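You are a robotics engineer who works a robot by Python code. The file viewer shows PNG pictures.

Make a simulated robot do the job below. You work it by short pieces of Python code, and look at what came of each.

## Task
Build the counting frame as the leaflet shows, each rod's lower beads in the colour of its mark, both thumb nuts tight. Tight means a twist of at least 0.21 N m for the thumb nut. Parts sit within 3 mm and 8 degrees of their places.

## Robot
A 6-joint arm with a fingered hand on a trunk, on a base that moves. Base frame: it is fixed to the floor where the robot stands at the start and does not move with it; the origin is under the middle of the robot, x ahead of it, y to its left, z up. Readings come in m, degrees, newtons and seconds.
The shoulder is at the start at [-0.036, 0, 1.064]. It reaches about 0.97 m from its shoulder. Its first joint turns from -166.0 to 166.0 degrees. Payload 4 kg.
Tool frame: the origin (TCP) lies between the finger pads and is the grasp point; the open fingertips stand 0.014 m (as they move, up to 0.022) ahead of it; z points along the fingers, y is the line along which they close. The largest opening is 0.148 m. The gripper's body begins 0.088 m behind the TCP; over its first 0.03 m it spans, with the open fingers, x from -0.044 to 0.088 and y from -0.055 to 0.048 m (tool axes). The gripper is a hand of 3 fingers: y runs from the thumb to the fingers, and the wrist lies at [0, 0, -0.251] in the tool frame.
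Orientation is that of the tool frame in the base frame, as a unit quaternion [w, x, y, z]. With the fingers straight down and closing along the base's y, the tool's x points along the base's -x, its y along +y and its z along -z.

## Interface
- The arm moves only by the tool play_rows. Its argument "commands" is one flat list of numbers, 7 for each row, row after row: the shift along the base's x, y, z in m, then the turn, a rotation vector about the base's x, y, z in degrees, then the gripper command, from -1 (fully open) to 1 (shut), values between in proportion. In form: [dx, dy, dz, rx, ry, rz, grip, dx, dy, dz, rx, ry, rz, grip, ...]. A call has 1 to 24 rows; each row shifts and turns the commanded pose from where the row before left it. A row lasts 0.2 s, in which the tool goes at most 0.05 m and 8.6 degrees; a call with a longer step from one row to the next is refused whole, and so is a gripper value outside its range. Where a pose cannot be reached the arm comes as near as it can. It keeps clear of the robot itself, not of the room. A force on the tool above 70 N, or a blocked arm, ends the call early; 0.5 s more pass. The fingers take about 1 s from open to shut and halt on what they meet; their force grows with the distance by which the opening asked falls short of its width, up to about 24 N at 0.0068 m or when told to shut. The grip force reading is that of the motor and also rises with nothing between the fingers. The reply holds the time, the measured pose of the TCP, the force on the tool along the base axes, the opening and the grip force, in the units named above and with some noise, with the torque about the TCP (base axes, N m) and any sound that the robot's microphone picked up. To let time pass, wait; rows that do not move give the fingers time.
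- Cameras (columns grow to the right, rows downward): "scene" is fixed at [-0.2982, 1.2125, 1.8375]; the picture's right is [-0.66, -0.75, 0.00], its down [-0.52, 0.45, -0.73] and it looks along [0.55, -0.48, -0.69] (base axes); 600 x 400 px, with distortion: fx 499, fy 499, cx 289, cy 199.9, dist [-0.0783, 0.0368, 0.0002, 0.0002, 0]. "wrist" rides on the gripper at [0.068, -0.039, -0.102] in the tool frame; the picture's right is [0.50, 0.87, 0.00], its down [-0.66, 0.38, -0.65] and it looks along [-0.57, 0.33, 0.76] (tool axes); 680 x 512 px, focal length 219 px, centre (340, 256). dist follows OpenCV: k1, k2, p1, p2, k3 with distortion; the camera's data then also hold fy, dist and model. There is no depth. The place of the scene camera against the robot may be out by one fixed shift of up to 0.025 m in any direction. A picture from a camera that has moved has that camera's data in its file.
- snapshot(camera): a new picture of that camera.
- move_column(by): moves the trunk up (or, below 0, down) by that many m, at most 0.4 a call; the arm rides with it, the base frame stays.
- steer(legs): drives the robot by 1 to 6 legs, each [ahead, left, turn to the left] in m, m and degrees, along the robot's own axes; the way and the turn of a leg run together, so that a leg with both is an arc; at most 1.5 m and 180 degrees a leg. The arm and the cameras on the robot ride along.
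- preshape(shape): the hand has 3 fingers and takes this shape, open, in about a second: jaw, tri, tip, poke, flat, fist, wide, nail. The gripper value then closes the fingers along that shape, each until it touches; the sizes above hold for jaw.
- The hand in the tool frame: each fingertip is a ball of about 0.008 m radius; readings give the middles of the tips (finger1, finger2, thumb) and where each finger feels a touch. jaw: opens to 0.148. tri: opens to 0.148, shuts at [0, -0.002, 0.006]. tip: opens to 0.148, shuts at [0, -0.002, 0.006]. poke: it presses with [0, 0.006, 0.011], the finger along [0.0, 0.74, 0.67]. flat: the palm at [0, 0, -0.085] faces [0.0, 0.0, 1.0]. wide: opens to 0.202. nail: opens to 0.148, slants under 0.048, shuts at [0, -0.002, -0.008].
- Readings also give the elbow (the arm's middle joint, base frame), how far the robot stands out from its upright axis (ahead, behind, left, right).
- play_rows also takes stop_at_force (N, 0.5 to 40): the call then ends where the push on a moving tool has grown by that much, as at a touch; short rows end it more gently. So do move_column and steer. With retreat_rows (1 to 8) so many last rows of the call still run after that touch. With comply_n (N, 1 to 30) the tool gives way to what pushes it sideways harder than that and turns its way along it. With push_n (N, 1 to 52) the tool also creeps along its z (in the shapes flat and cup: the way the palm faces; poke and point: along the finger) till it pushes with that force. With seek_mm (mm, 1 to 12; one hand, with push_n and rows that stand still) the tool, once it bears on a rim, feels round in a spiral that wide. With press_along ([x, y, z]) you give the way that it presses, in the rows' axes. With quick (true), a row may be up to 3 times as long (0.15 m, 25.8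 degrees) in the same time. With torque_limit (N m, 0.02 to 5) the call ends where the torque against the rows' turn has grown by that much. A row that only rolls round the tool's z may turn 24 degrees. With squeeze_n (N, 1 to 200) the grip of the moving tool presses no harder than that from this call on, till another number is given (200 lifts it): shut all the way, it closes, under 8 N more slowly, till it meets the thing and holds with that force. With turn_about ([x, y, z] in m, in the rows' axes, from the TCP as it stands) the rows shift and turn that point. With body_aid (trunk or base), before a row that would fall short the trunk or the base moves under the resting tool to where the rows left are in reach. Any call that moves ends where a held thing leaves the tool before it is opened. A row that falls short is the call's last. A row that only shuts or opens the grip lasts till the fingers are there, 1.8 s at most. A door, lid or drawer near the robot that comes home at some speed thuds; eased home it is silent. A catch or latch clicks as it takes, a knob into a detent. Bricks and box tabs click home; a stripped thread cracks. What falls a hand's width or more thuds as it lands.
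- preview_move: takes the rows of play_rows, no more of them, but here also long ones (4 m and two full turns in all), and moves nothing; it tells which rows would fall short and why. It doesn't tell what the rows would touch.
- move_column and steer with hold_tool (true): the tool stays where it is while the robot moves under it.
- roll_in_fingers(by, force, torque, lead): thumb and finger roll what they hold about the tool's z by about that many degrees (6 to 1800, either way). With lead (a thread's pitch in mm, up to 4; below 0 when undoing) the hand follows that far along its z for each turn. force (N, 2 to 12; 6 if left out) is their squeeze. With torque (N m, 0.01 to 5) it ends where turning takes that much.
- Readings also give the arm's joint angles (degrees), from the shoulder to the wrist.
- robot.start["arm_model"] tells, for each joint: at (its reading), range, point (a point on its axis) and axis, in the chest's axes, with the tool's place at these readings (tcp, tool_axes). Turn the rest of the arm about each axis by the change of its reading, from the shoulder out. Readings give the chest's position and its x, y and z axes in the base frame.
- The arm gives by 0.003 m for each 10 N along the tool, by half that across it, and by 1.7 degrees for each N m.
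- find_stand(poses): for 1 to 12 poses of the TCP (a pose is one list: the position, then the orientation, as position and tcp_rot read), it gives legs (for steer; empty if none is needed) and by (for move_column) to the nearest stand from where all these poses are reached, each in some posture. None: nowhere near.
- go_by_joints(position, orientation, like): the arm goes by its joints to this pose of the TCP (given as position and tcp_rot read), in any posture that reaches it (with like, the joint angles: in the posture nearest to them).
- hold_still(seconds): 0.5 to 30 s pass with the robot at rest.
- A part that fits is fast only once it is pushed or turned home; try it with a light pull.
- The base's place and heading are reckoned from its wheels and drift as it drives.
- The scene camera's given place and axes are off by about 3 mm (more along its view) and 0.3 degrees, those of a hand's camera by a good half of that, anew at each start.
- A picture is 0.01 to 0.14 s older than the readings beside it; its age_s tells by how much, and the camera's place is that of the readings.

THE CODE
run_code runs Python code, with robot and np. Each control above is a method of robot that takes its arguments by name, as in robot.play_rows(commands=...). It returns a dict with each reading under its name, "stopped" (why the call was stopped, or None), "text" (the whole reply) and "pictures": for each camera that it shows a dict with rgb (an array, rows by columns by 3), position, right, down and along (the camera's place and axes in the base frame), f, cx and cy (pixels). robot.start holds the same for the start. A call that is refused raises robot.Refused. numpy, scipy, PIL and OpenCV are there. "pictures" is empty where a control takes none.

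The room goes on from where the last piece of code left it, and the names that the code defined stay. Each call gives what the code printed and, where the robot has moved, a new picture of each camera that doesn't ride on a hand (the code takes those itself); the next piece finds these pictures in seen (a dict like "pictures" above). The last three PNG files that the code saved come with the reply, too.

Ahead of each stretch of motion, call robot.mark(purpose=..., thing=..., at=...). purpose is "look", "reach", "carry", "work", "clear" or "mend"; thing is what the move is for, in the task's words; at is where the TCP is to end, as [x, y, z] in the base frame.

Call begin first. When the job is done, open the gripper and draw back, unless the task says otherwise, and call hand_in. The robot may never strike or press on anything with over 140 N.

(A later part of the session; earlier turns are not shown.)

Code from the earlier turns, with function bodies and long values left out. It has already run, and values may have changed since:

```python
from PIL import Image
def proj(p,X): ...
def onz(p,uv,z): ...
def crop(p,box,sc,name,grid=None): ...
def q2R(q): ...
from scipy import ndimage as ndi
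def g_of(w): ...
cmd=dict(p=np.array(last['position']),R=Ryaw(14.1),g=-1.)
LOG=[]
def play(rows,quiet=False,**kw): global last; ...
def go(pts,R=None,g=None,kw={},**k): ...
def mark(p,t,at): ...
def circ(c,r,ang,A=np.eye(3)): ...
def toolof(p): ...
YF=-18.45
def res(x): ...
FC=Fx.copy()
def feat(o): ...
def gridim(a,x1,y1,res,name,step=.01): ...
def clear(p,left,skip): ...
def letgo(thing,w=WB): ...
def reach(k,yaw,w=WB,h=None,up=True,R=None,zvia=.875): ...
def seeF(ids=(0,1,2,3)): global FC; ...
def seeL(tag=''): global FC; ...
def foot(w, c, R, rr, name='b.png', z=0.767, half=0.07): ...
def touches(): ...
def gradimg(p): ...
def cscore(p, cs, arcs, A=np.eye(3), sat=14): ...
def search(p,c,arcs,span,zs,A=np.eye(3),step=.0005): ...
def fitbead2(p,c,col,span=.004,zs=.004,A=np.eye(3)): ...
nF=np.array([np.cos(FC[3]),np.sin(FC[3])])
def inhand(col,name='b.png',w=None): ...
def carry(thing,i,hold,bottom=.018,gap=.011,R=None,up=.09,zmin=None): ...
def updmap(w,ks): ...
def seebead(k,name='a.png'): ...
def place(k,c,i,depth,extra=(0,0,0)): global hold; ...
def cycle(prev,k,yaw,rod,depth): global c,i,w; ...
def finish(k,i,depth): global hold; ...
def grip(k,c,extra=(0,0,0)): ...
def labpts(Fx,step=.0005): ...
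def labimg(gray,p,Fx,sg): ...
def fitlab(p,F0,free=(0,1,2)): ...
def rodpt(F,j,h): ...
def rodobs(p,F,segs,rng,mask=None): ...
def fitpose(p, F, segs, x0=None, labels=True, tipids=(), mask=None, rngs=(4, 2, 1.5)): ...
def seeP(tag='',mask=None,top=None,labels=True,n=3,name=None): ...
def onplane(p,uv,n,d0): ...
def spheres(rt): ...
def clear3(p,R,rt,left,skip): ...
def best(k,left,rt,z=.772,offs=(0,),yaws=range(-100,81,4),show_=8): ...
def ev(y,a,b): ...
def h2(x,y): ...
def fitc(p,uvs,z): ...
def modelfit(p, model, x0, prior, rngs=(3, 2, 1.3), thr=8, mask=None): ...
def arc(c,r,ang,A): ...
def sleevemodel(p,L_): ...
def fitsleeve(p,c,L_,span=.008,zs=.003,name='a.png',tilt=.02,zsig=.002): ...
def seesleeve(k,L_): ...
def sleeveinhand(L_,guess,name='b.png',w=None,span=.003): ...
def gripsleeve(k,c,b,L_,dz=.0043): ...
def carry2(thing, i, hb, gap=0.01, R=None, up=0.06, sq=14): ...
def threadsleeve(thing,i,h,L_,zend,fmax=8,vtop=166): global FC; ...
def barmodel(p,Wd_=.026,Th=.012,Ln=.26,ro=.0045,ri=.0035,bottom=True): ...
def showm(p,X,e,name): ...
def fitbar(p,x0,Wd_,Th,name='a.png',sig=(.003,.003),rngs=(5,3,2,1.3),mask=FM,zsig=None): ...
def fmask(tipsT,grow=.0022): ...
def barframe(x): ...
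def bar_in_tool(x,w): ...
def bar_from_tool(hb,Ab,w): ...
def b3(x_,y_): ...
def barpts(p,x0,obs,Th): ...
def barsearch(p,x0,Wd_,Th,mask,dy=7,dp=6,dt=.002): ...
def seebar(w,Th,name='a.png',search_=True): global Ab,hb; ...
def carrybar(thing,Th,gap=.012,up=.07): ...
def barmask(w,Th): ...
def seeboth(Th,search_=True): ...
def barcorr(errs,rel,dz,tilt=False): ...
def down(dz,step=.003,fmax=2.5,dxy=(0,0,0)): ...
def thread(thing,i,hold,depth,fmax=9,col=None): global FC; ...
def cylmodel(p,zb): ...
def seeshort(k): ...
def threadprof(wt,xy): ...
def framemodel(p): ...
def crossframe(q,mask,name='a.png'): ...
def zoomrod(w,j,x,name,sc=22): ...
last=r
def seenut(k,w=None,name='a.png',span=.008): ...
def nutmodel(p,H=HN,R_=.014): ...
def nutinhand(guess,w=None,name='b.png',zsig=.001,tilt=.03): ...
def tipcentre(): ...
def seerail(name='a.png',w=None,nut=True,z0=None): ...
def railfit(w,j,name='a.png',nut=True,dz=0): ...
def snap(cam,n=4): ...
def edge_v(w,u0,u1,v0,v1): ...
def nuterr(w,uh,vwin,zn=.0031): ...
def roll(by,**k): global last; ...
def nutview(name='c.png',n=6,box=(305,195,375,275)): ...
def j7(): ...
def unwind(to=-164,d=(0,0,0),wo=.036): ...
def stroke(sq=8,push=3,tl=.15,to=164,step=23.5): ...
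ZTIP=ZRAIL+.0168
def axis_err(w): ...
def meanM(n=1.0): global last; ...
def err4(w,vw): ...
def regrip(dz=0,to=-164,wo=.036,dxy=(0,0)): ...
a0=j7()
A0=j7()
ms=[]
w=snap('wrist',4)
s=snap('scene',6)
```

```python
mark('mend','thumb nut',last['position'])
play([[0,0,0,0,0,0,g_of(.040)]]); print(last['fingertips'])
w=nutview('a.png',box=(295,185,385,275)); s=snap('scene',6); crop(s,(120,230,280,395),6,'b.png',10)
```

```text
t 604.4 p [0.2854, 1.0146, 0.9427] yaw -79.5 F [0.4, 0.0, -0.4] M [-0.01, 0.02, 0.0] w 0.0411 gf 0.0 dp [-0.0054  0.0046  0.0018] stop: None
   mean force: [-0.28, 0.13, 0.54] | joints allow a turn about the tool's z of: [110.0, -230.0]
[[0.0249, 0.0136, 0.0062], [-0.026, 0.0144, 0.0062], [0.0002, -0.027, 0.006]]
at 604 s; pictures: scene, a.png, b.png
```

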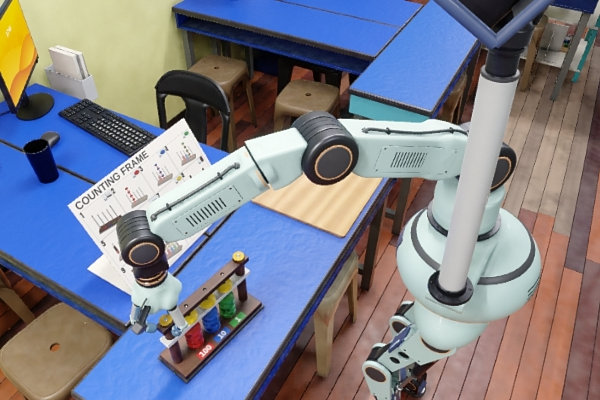

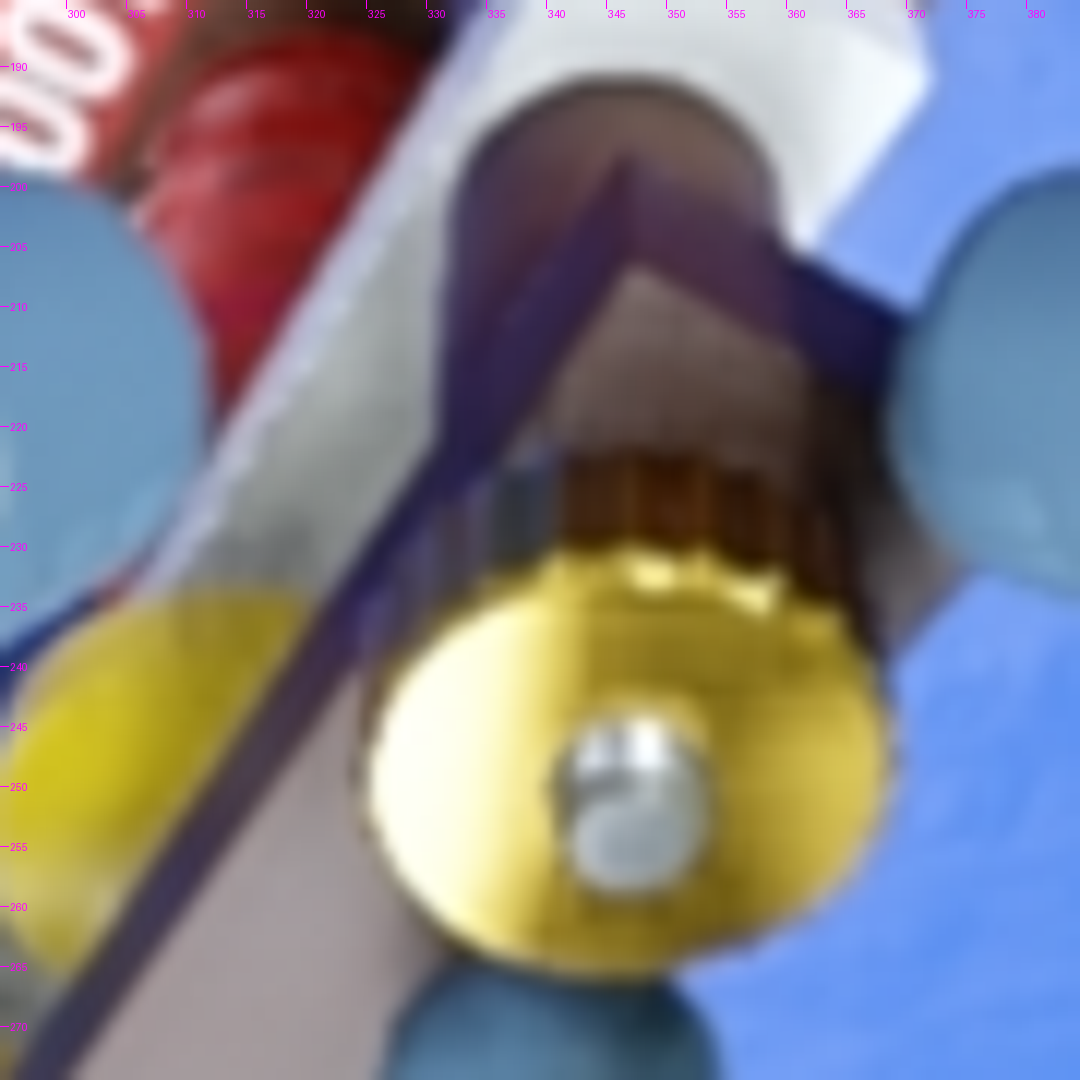

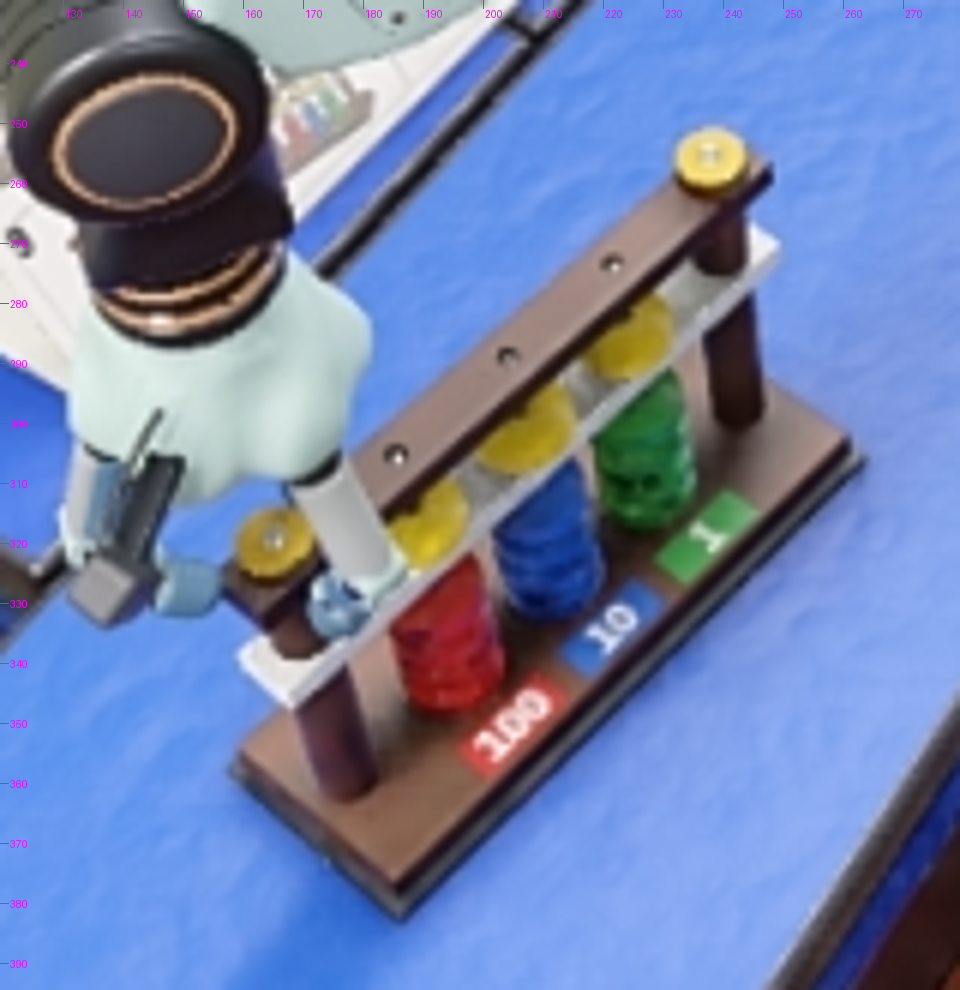

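```python
def axis_from(uv,w):
    tp,tR=toolof(w); P=np.ravel(onz(w,uv,tp[2]+ZTIP-last['position'][2])); e=P-(tp+tR@np.array([.0004,.0005,0])); e[2]=0; return e
e=axis_from((347.3,254.5),w); print(e)
cmd['p']=np.array(last['position']); cmd['R']=q2R(last['tcp_rot'])
play([np.r_[e*.5,0,0,8,cmd['g']],np.r_[e*.45,0,0,8,cmd['g']],[0,0,0,0,0,23,cmd['g']],[0,0,-.0018,0,0,0,cmd['g']]],stop_at_force=4)
w=nutview('a.png',box=(295,185,385,275))
```

```text
[ 0.0083 -0.0038  0.    ]
t 605.6 p [0.2988, 1.0067, 0.9392] yaw -40.3 F [0.3, -0.2, 0.6] M [0.02, 0.01, -0.03] w 0.041 gf 0.1 dp [ 0.0055 -0.0043 -0.0017] stop: None
   joints allow a turn about the tool's z of: [150.0, -190.0]
at 606 s; pictures: scene, a.png
```

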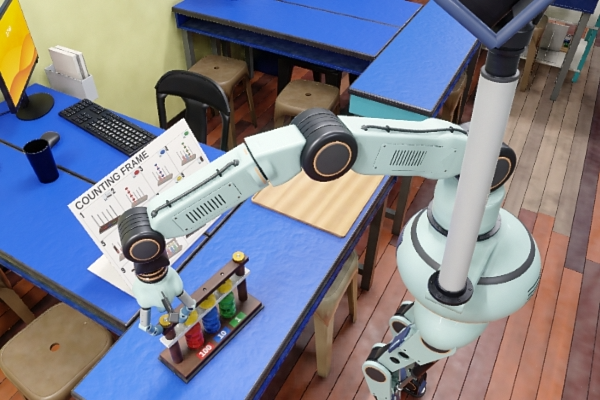

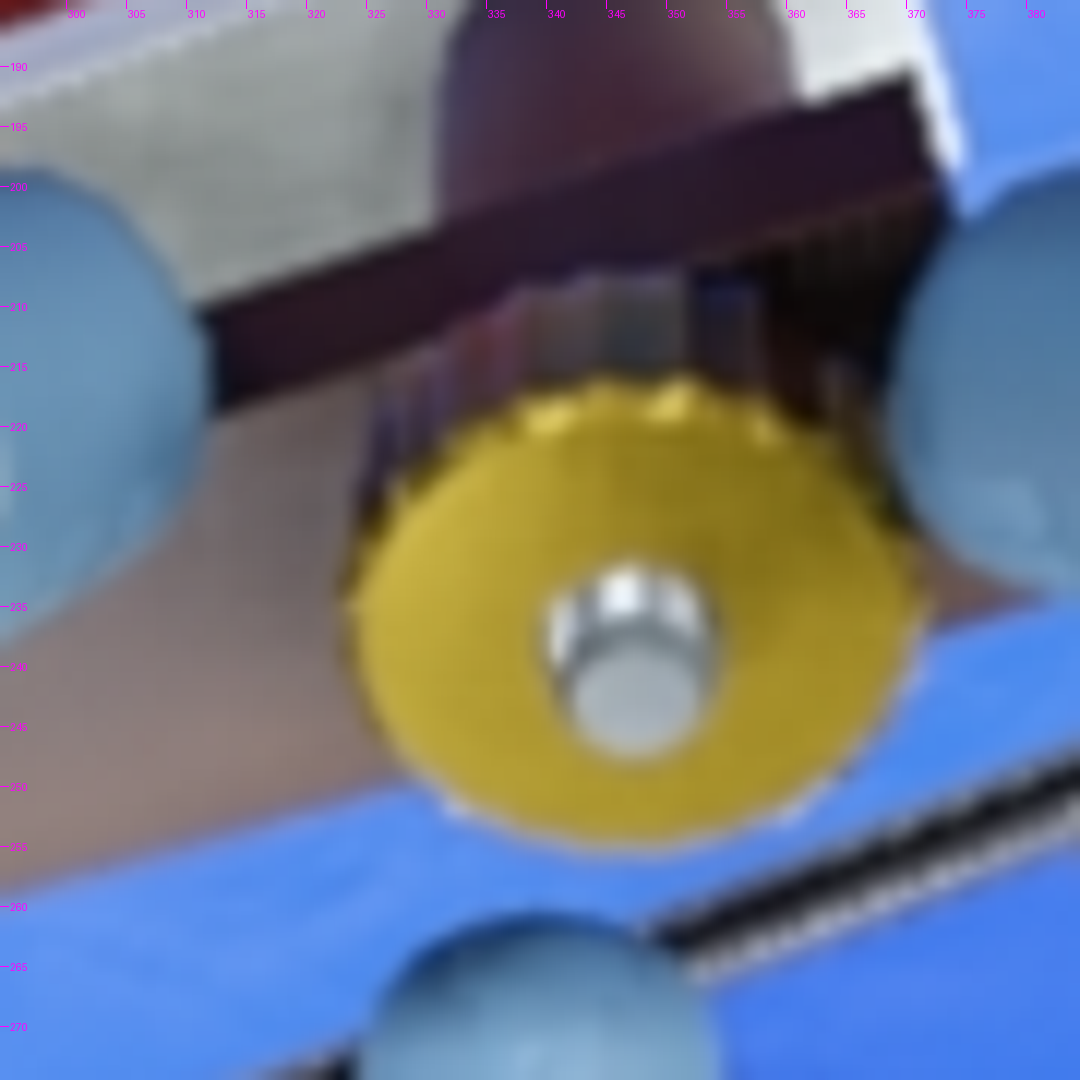

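```python
e=axis_from((347.4,243.0),w); print(e)
play([np.r_[e*.45+[0,0,.0012],0,0,0,cmd['g']],np.r_[e*.45,0,0,0,cmd['g']]],stop_at_force=4)
w=nutview('a.png',box=(295,185,385,275))
```

```text
[-0.0025  0.0041  0.    ]
t 609.4 p [0.2955, 1.0094, 0.9397] yaw -40.5 F [-0.2, -0.2, -0.3] M [-0.02, 0.03, 0.01] w 0.041 gf 0.0 dp [ 0.0045 -0.0053 -0.0024] stop: None
   joints allow a turn about the tool's z of: [150.0, -190.0]
at 609 s; pictures: scene, a.png
```

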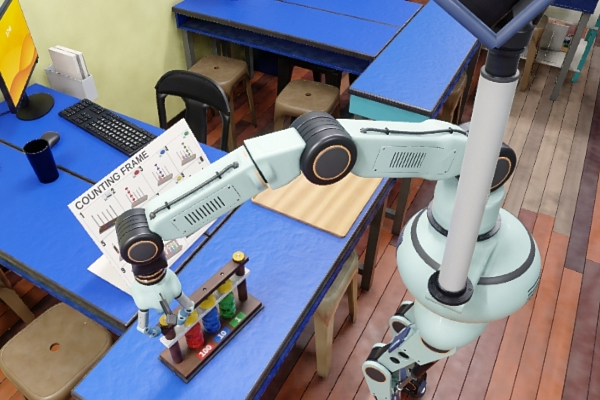

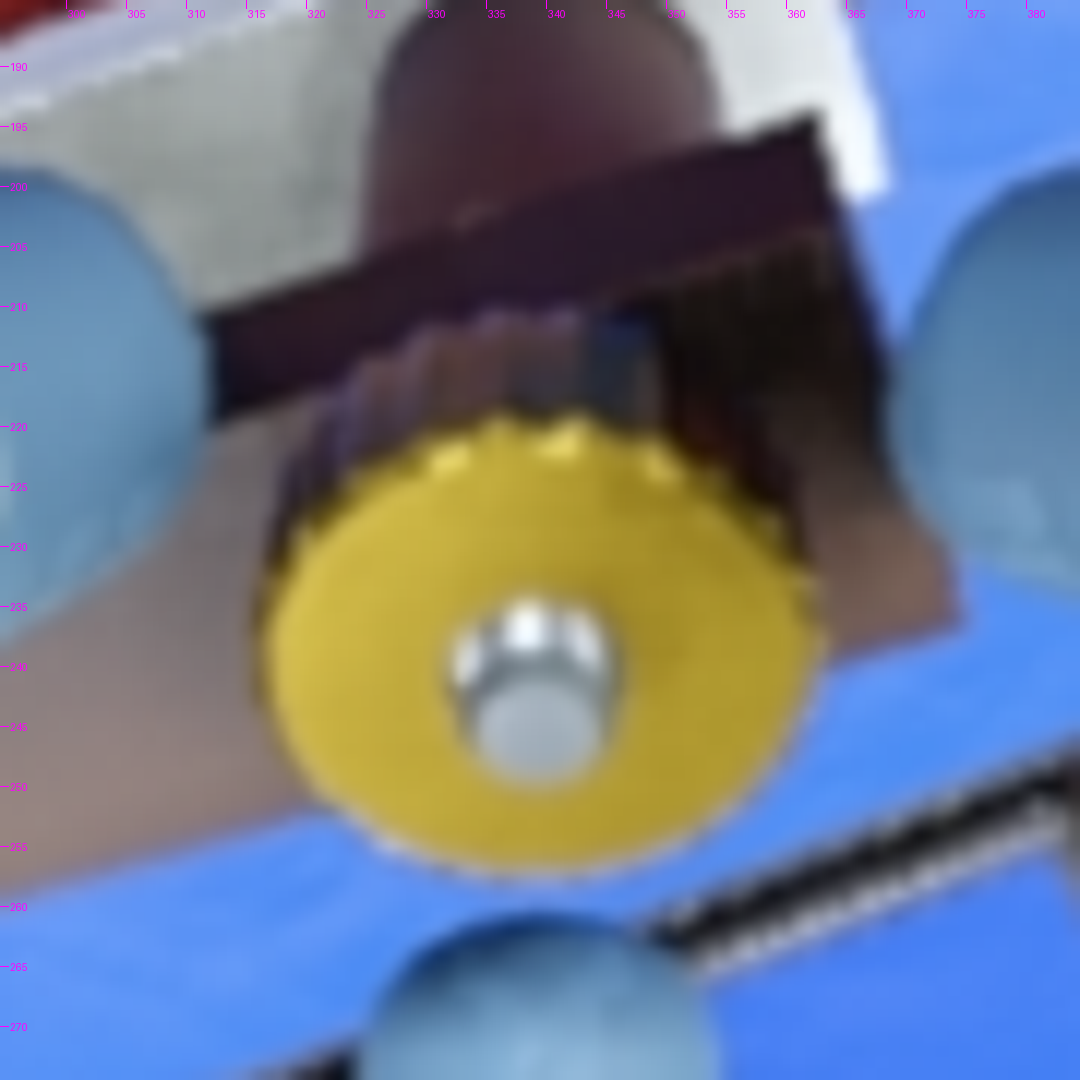

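```python
mark('work','thumb nut',last['position'])
play([[0,0,.0006,0,0,0,cmd['g']],[0,0,0,0,0,0,1]],squeeze_n=18); print(last['fingertips']); w0=nutview('a.png')
a0=j7(); play([[0,0,0,0,0,-2,1]]*15,torque_limit=.26); print('turned',j7()-a0,last['fingertips']); w1=nutview('b.png',n=3)
```

```text
t 611.3 p [0.2952, 1.0094, 0.9395] yaw -40.5 F [-0.6, 1.0, 0.3] M [0.16, 0.07, -0.08] w 0.0246 gf 17.9 dp [ 0.0042 -0.0053 -0.0032] stop: None
   touch: [-, [-0.0121, 0.0075, 0.0047], [-0.0005, -0.0142, 0.0051]] | joints allow a turn about the tool's z of: [150.0, -190.0]
[[0.0195, 0.0108, 0.0056], [-0.0169, 0.0104, 0.0056], [-0.0005, -0.0193, 0.0047]]
t 614.1 p [0.2958, 1.0109, 0.94] yaw -55.8 F [0.4, -2.5, -0.3] M [0.15, 0.04, 0.21] w 0.0237 gf 17.5 dp [0. 0. 0.] stop: stopped in row 9: the torque grew by the amount asked; the commanded pose is now the measured one
   touch: [[0.0132, 0.0061, 0.0061], [-0.0101, 0.0075, 0.005], [0.0011, -0.0132, 0.0055]] | joints allow a turn about the tool's z of: [130.0, -200.0] | stopped in row 9: the torque grew by the amount asked; the commanded pose is now the measured one
turned 15.0 [[0.0211, 0.0072, 0.0073], [-0.0149, 0.0101, 0.0052], [-0.0005, -0.0175, 0.005]]
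at 614 s; pictures: scene, a.png, b.png
```

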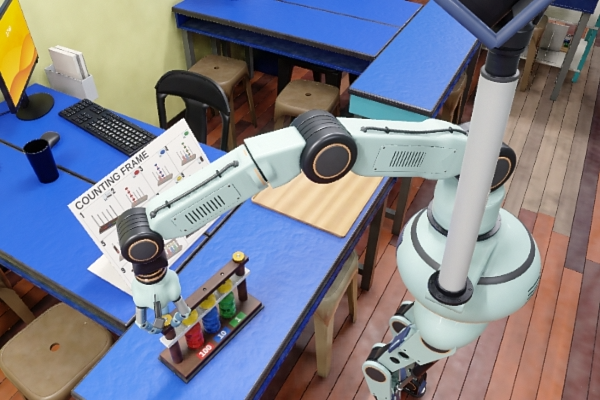

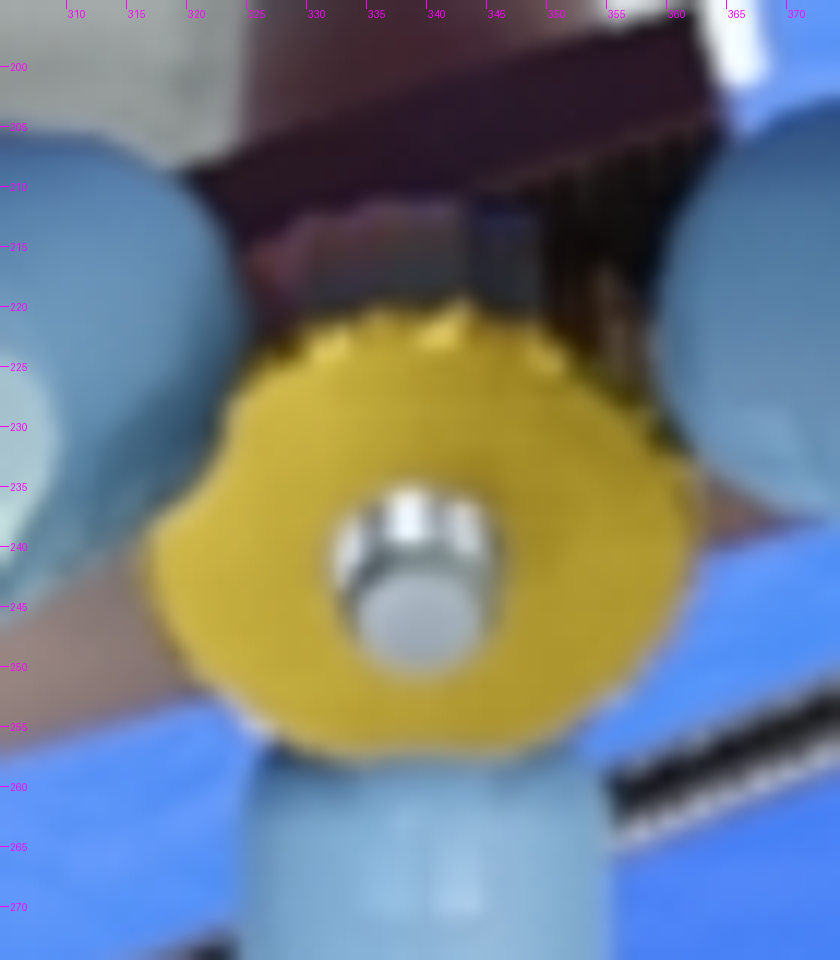

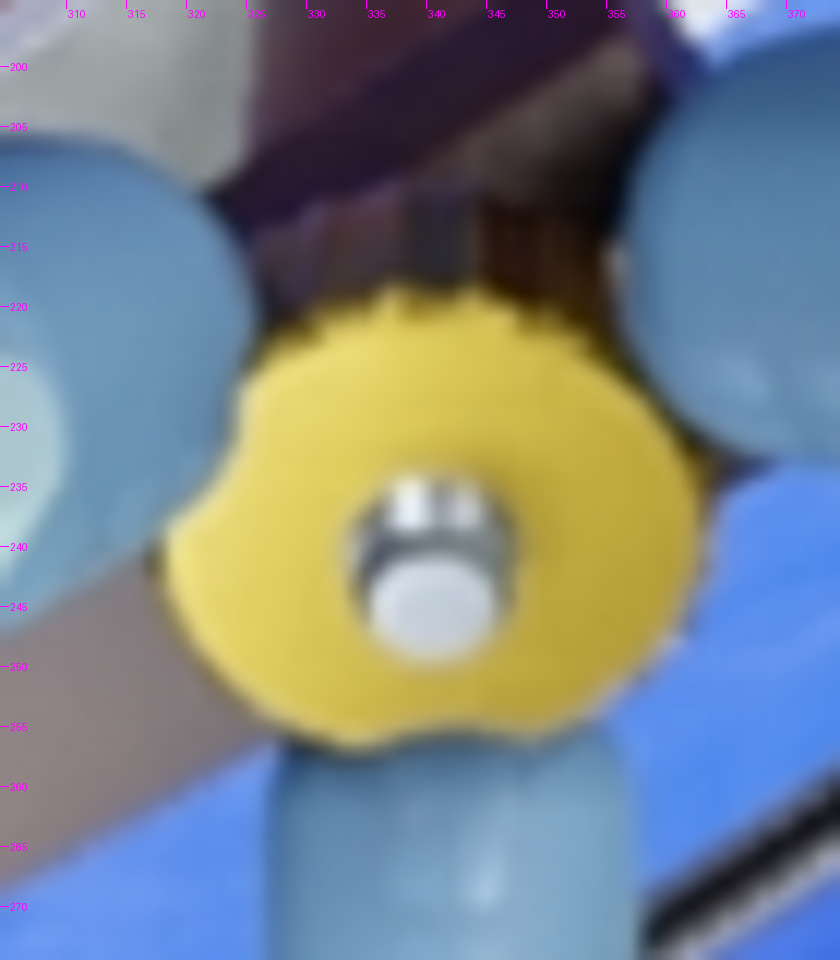

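```python
print([l for r_ in LOG[-25:] for l in r_['text'].split('\n') if 'sound' in l or 'crack' in l or 'click' in l])
play([[0,0,0,0,0,0,g_of(.036)],[0,0,.0012,0,0,0,g_of(.036)],[0,0,0,0,0,12,g_of(.036)]]); w=nutview('a.png')
```

```text
[]
t 615.7 p [0.2954, 1.0109, 0.9406] yaw -44.2 F [-0.2, -0.2, -0.6] M [-0.06, 0.01, 0.02] w 0.0363 gf 0.0 dp [-0.0004  0.     -0.0006] stop: None
   joints allow a turn about the tool's z of: [140.0, -190.0]
at 616 s; pictures: scene, a.png
```

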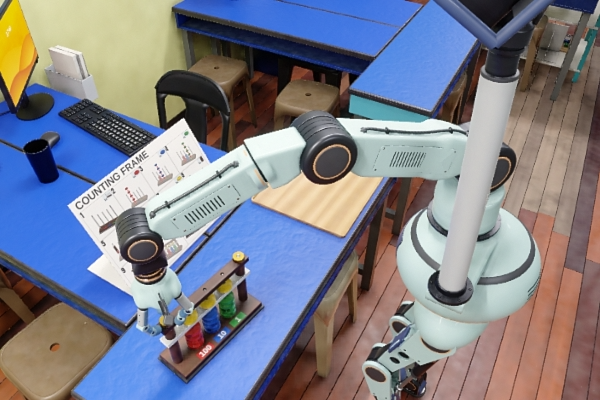

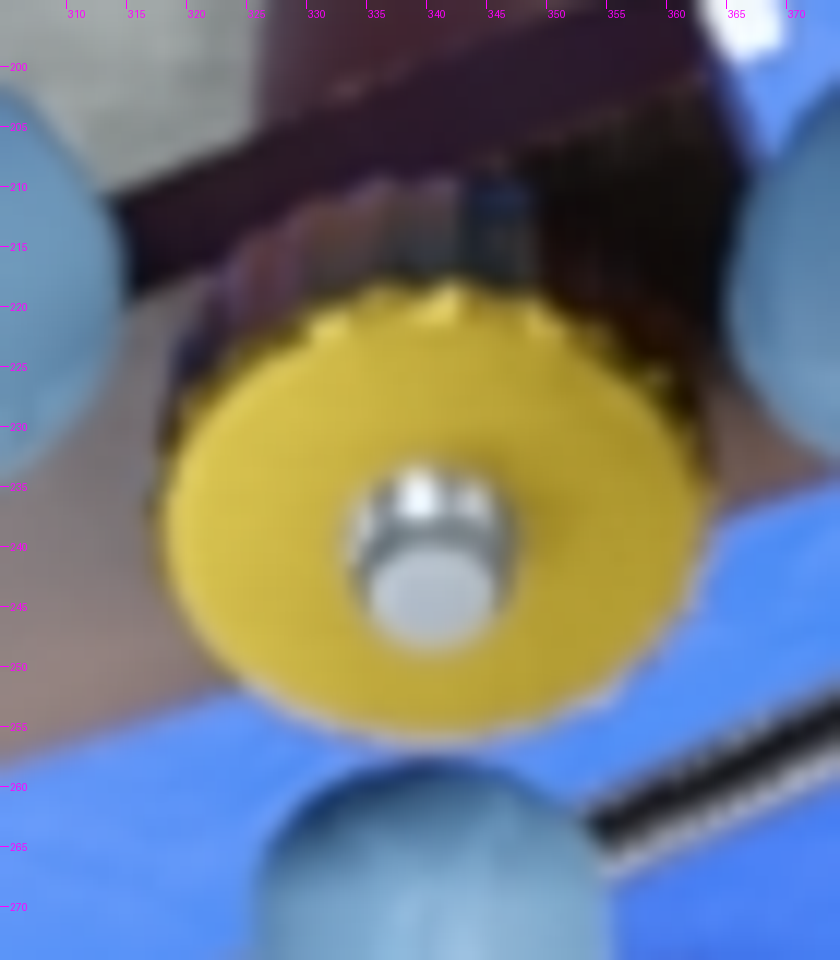

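```python
def knurl(w):
    tp,tR=toolof(w); b=w['rgb'].astype(float); yel=b[...,0]+b[...,1]-2*b[...,2]
    h,xn,_=nutinhand(np.r_[.0003,.0006,.004],w,name='d.png'); c=xn[:3]; v=w['position']-c; a0=np.arctan2(v[1],v[0]); an=a0+np.linspace(-.55,.55,80)
    pr=np.mean([ndi.map_coordinates(b[...,1],proj(w,circ(c,r_,an,np.eye(3)))[:,::-1].T,order=3) for r_ in(.0134,.0138,.0142)],0); pr-=np.polyval(np.polyfit(an-a0,pr,2),an-a0)
    z=(pr*np.hanning(80)*np.exp(1j*24*an)).sum(); return round(np.degrees(np.angle(z))/24%15,1),round(abs(z))
print('knurl before check',knurl(w0),knurl(w1),'now',knurl(w))
play([[0,0,0,0,0,0,1]],squeeze_n=18); print(last['fingertips']); a0=j7()
if len(touches())==3:
    for k_ in range(4):
        play([[0,0,0,0,0,-2,1]]*3,torque_limit=.2,quiet=True); ww=snap('wrist',3); print('turned',round(j7()-a0,1),last['moment'],last['force'],last['position'][2],last['stopped'],'knurl',knurl(ww),[l for l in last['text'].split('\n') if 'sound' in l])
        if last['moment'][2]>.26 or last['stopped']: break
    print(last['fingertips'],touches()); crop(ww,(305,195,375,275),12,'c.png',5)
```

```text
nut top in tool [0.0001 0.0004 0.0026] tilt [-5.5  1.8] 61 0.35
nut top in tool [-0.0019  0.0015  0.0059] tilt [-0.6  0.7] 50 0.26
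nut top in tool [0.0008 0.0005 0.0039] tilt [-4.   1.7] 70 0.23
knurl before check (np.float64(0.9), 308) (np.float64(11.5), 64) now (np.float64(14.4), 380)
t 616.8 p [0.2953, 1.0108, 0.9401] yaw -44.2 F [-0.2, -0.1, 0.2] M [-0.01, 0.03, -0.01] w 0.0232 gf 18.5 dp [-0.0005 -0.0001 -0.0011] stop: None
   mean force: [-0.02, -0.24, 0.02] | touch: [[0.0122, 0.0068, 0.0053], [-0.0107, 0.0067, 0.0064], [0.0002, -0.0125, 0.0047]] | joints allow a turn about the tool's z of: [140.0, -190.0]
[[0.0171, 0.0088, 0.0058], [-0.0162, 0.0092, 0.0063], [-0.0001, -0.0186, 0.0053]]
nut top in tool [-0.0011  0.0022  0.006 ] tilt [-5.2  1.9] 43 0.24
turned 5.7 [-0.01, -0.01, 0.12] [1.8, -1.4, 0.4] 0.9401 None knurl (np.float64(2.0), 43) []
nut top in tool [-0.0013  0.0019  0.0066] tilt [-3.   0.3] 45 0.21
turned 11.1 [0.02, -0.01, 0.3] [-2.3, -2.0, -1.4] 0.9403 None knurl (np.float64(13.7), 75) []
[[0.0179, 0.0083, 0.0054], [-0.0151, 0.01, 0.0045], [-0.0001, -0.0186, 0.0053]] [array([0.0133, 0.0066, 0.0045]), array([-0.0099,  0.0082,  0.005 ]), array([ 0.0015, -0.0133,  0.0057])]
at 620 s; pictures: scene, d.png, c.png
```

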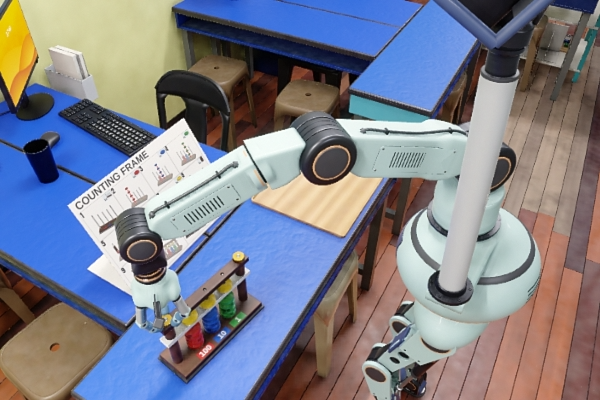

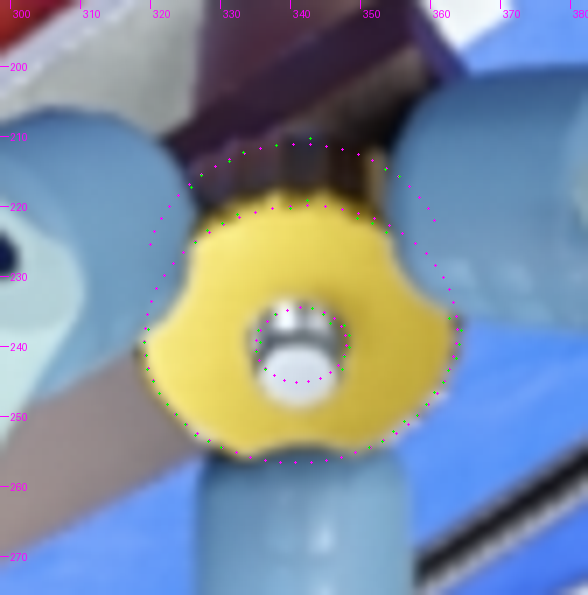

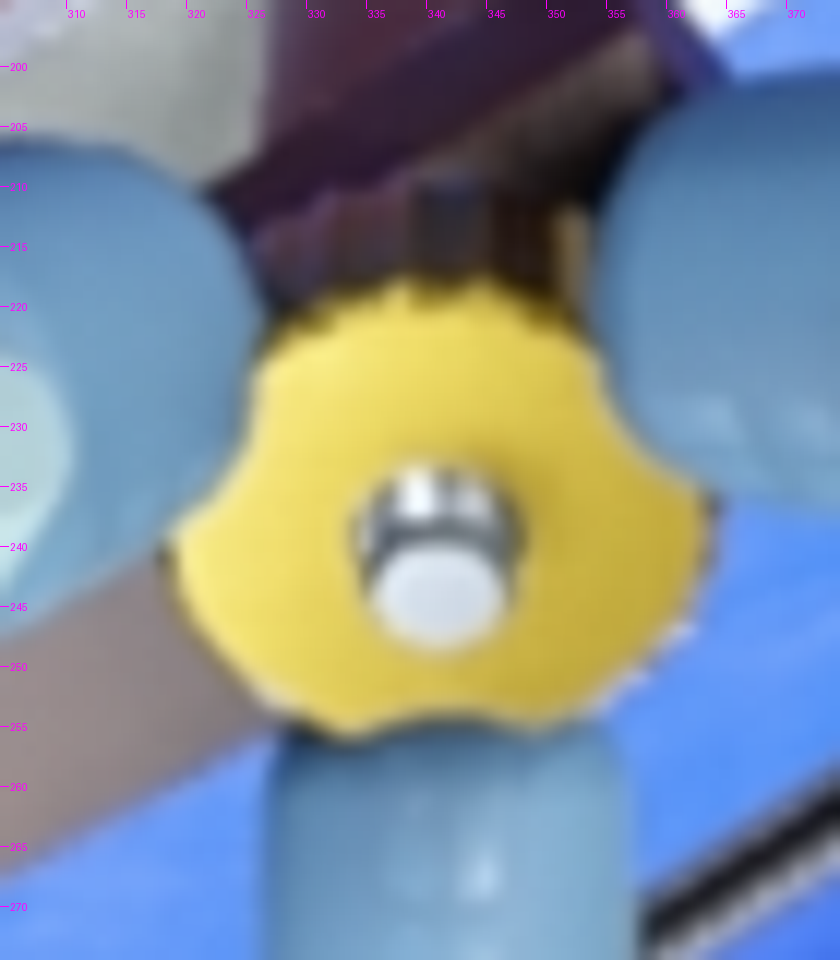

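```python
cmd['p']=np.array(last['position']); cmd['R']=q2R(last['tcp_rot'])
End=np.r_[FC[:2]-.135*nF,1.02]; mark('clear','counting frame',End)
play([[0,0,0,0,0,0,g_of(.042)]],quiet=True); p_=cmd['p']
go([p_+[0,0,.075],End],YF,g_of(.09),rad=.04,v=.04,turn=(.3,.95),gr=(.3,.9),ramp=3)
w=snap('wrist',6); Image.fromarray(w['rgb']).resize((1360,1024),Image.BICUBIC).save('a.png'); s=snap('scene',6); crop(s,(60,110,290,395),4,'b.png',10)
```

```text
t 623.6 p [0.1811, 0.8756, 1.0214] yaw -19.0 F [0.3, 0.0, -0.5] M [-0.03, 0.0, -0.05] w 0.0907 gf 0.1 dp [0.0012 0.0004 0.0014] stop: None
   joints allow a turn about the tool's z of: [160.0, -180.0]
at 624 s; pictures: scene, a.png, b.png
```

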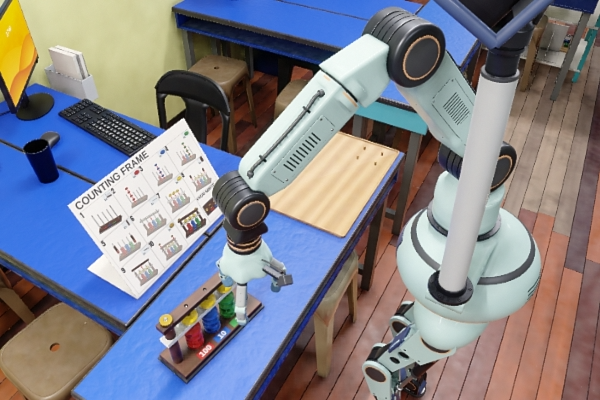

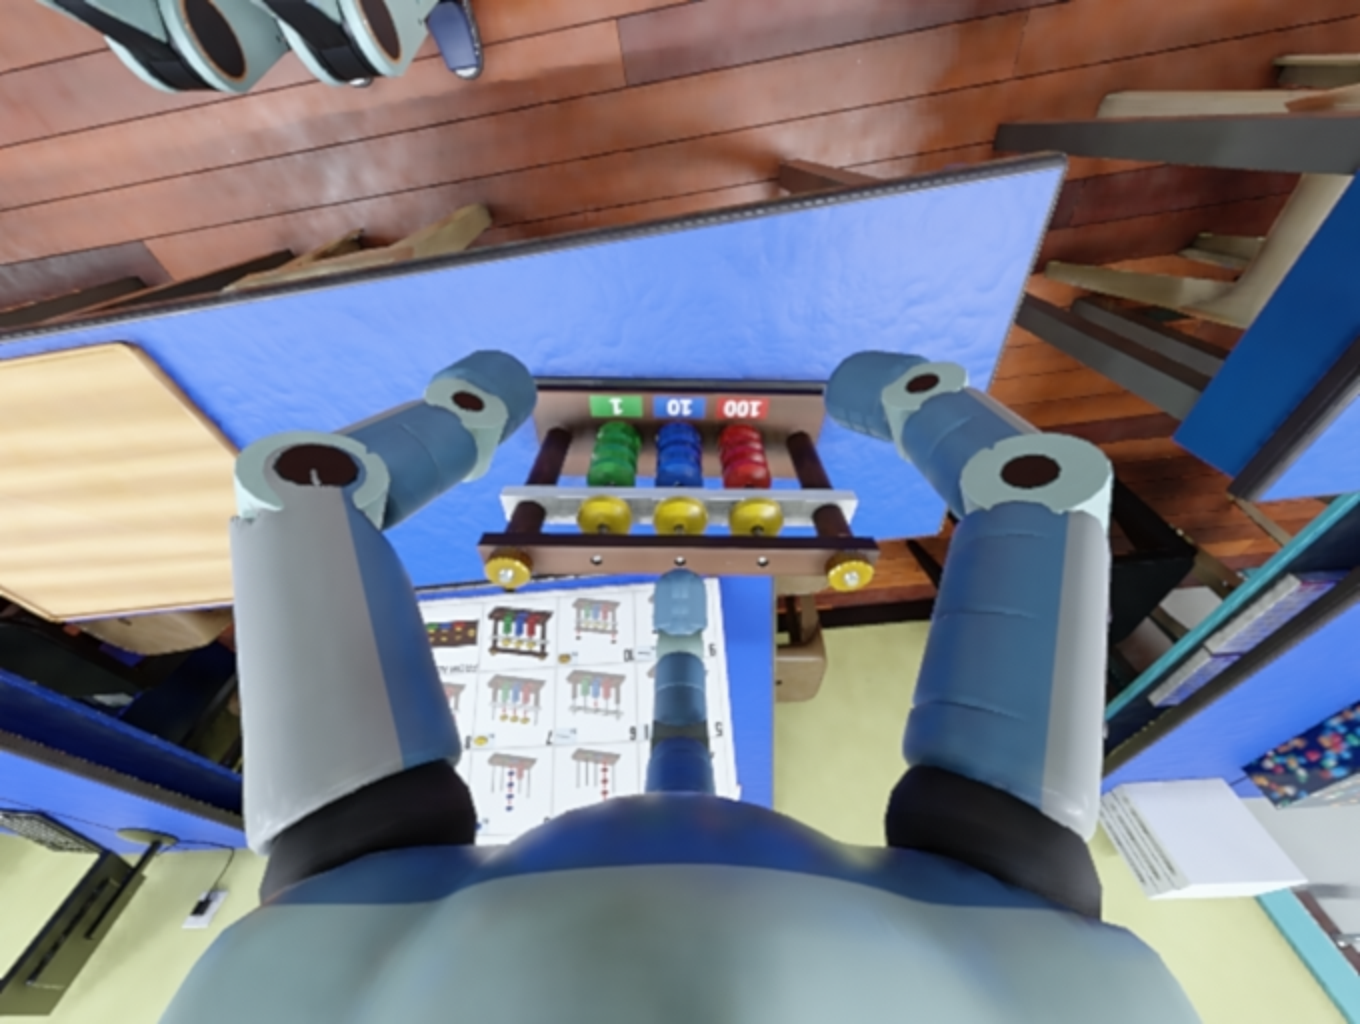

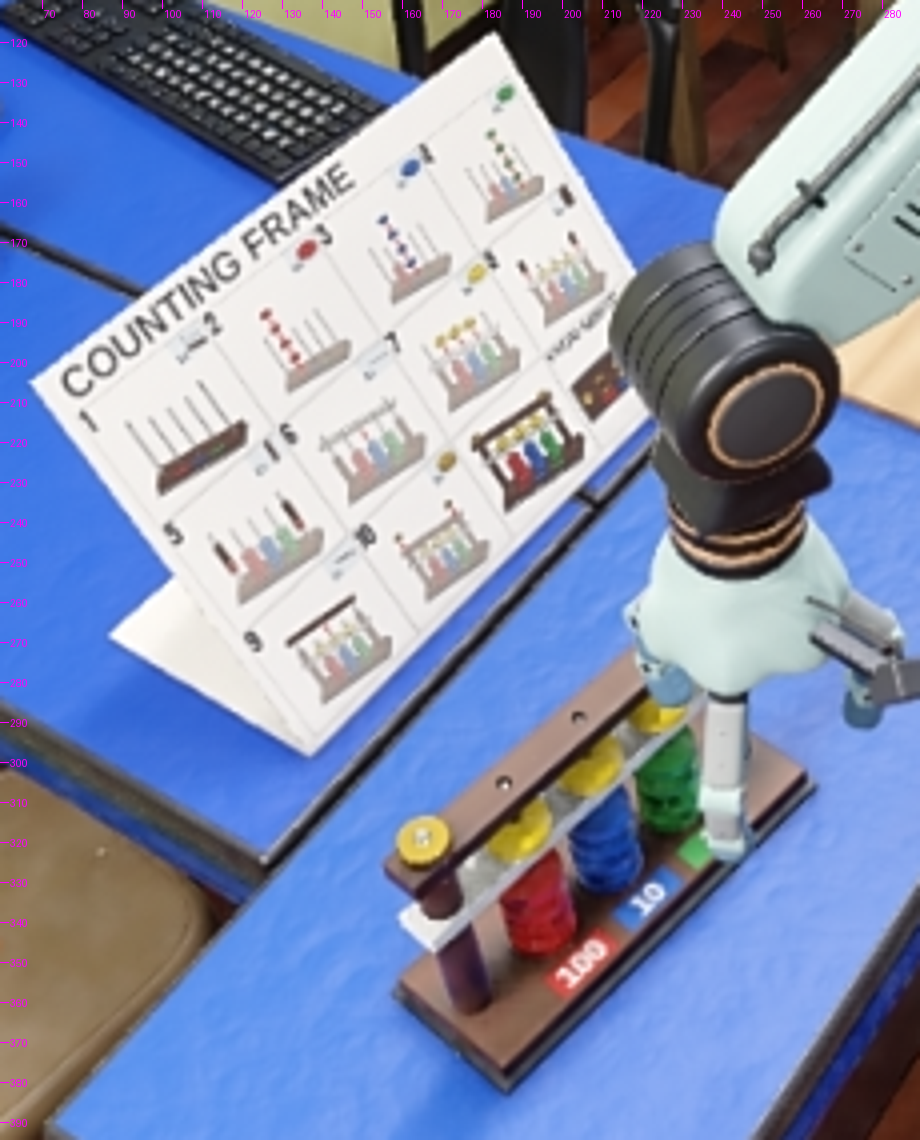

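```python
w=snap('wrist',10); tp,tR=toolof(w)
im=crop(w,(225,180,455,305),6,'a.png'); im.rotate(180).save('a.png')
mk=fmask(last['fingertips'],0); Fl,el=fitlab(w,np.r_[FC[:3]+[0,0,.002],FC[3]],free=(0,1,2,3)); print('frame',Fl,np.degrees(Fl[3]),el,'was',FC)
for nm,dz,Th in(('rail',.0004,.014),('beam',-.0496,.012)):
    x0=np.r_[Fl[:2],Fl[2]+dz,Fl[3],0,0]; x,inf=fitbar(w,x0,.026,Th,nm[0]+'.png',mask=mk,sig=(.05,.01),rngs=(2,1.5,1.2)); print(nm,'off place mm',((x[:3]-x0[:3])*1000).round(1),'tilt',np.degrees(x[4]).round(2))
im.rotate(180).save('a.png')
```

```text
frame [0.3127 0.9017 0.9268 0.1653] 9.47305007630965 0.6001426440698229 was [0.3123 0.9017 0.922  0.1977]
bar [0.3154 0.9021 0.9268] [ 9.98  0.37 -6.57] 157 0.16 holes [6, 10, 11, 10, 4]
rail off place mm [ 2.8  0.4 -0.4] tilt 0.37
bar [0.3127 0.9022 0.878 ] [ 9.67 -0.11  0.05] 132 0.24 holes [0, 6, 4, 6, 0]
beam off place mm [0.1 0.5 0.8] tilt -0.11
at 624 s; pictures: r.png, b.png, a.png
```

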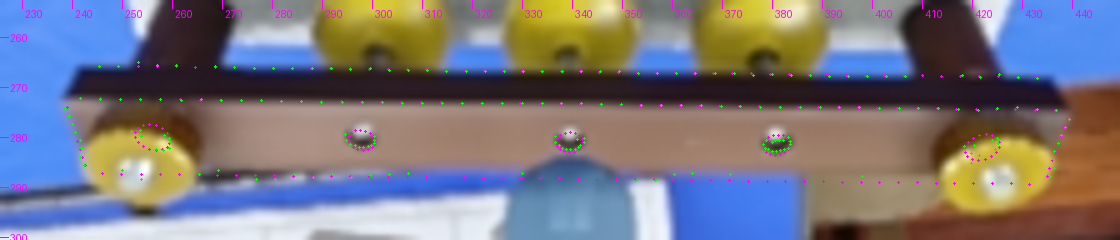

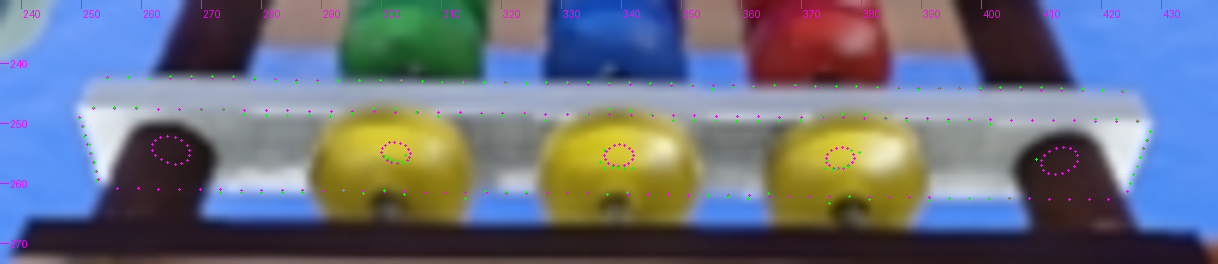

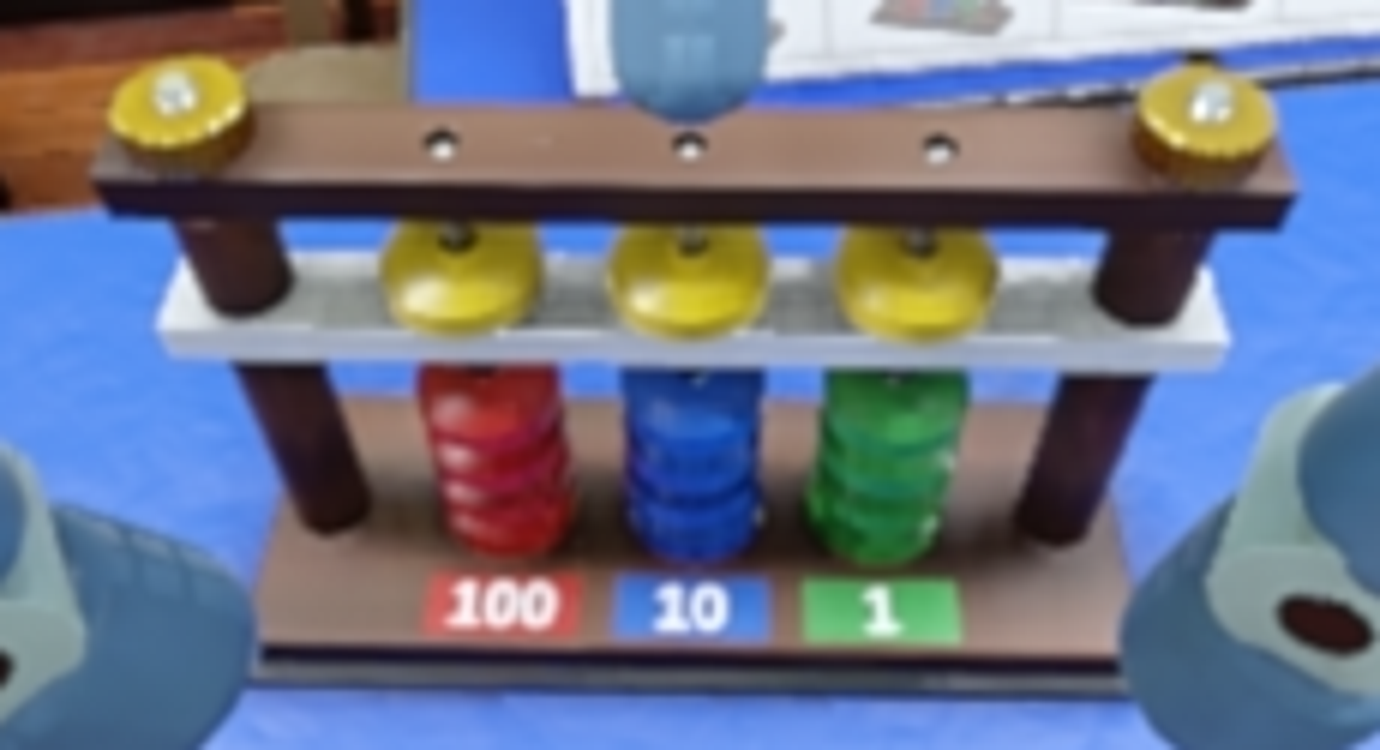

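Request:
hand_in()

```text
Handed in.
```

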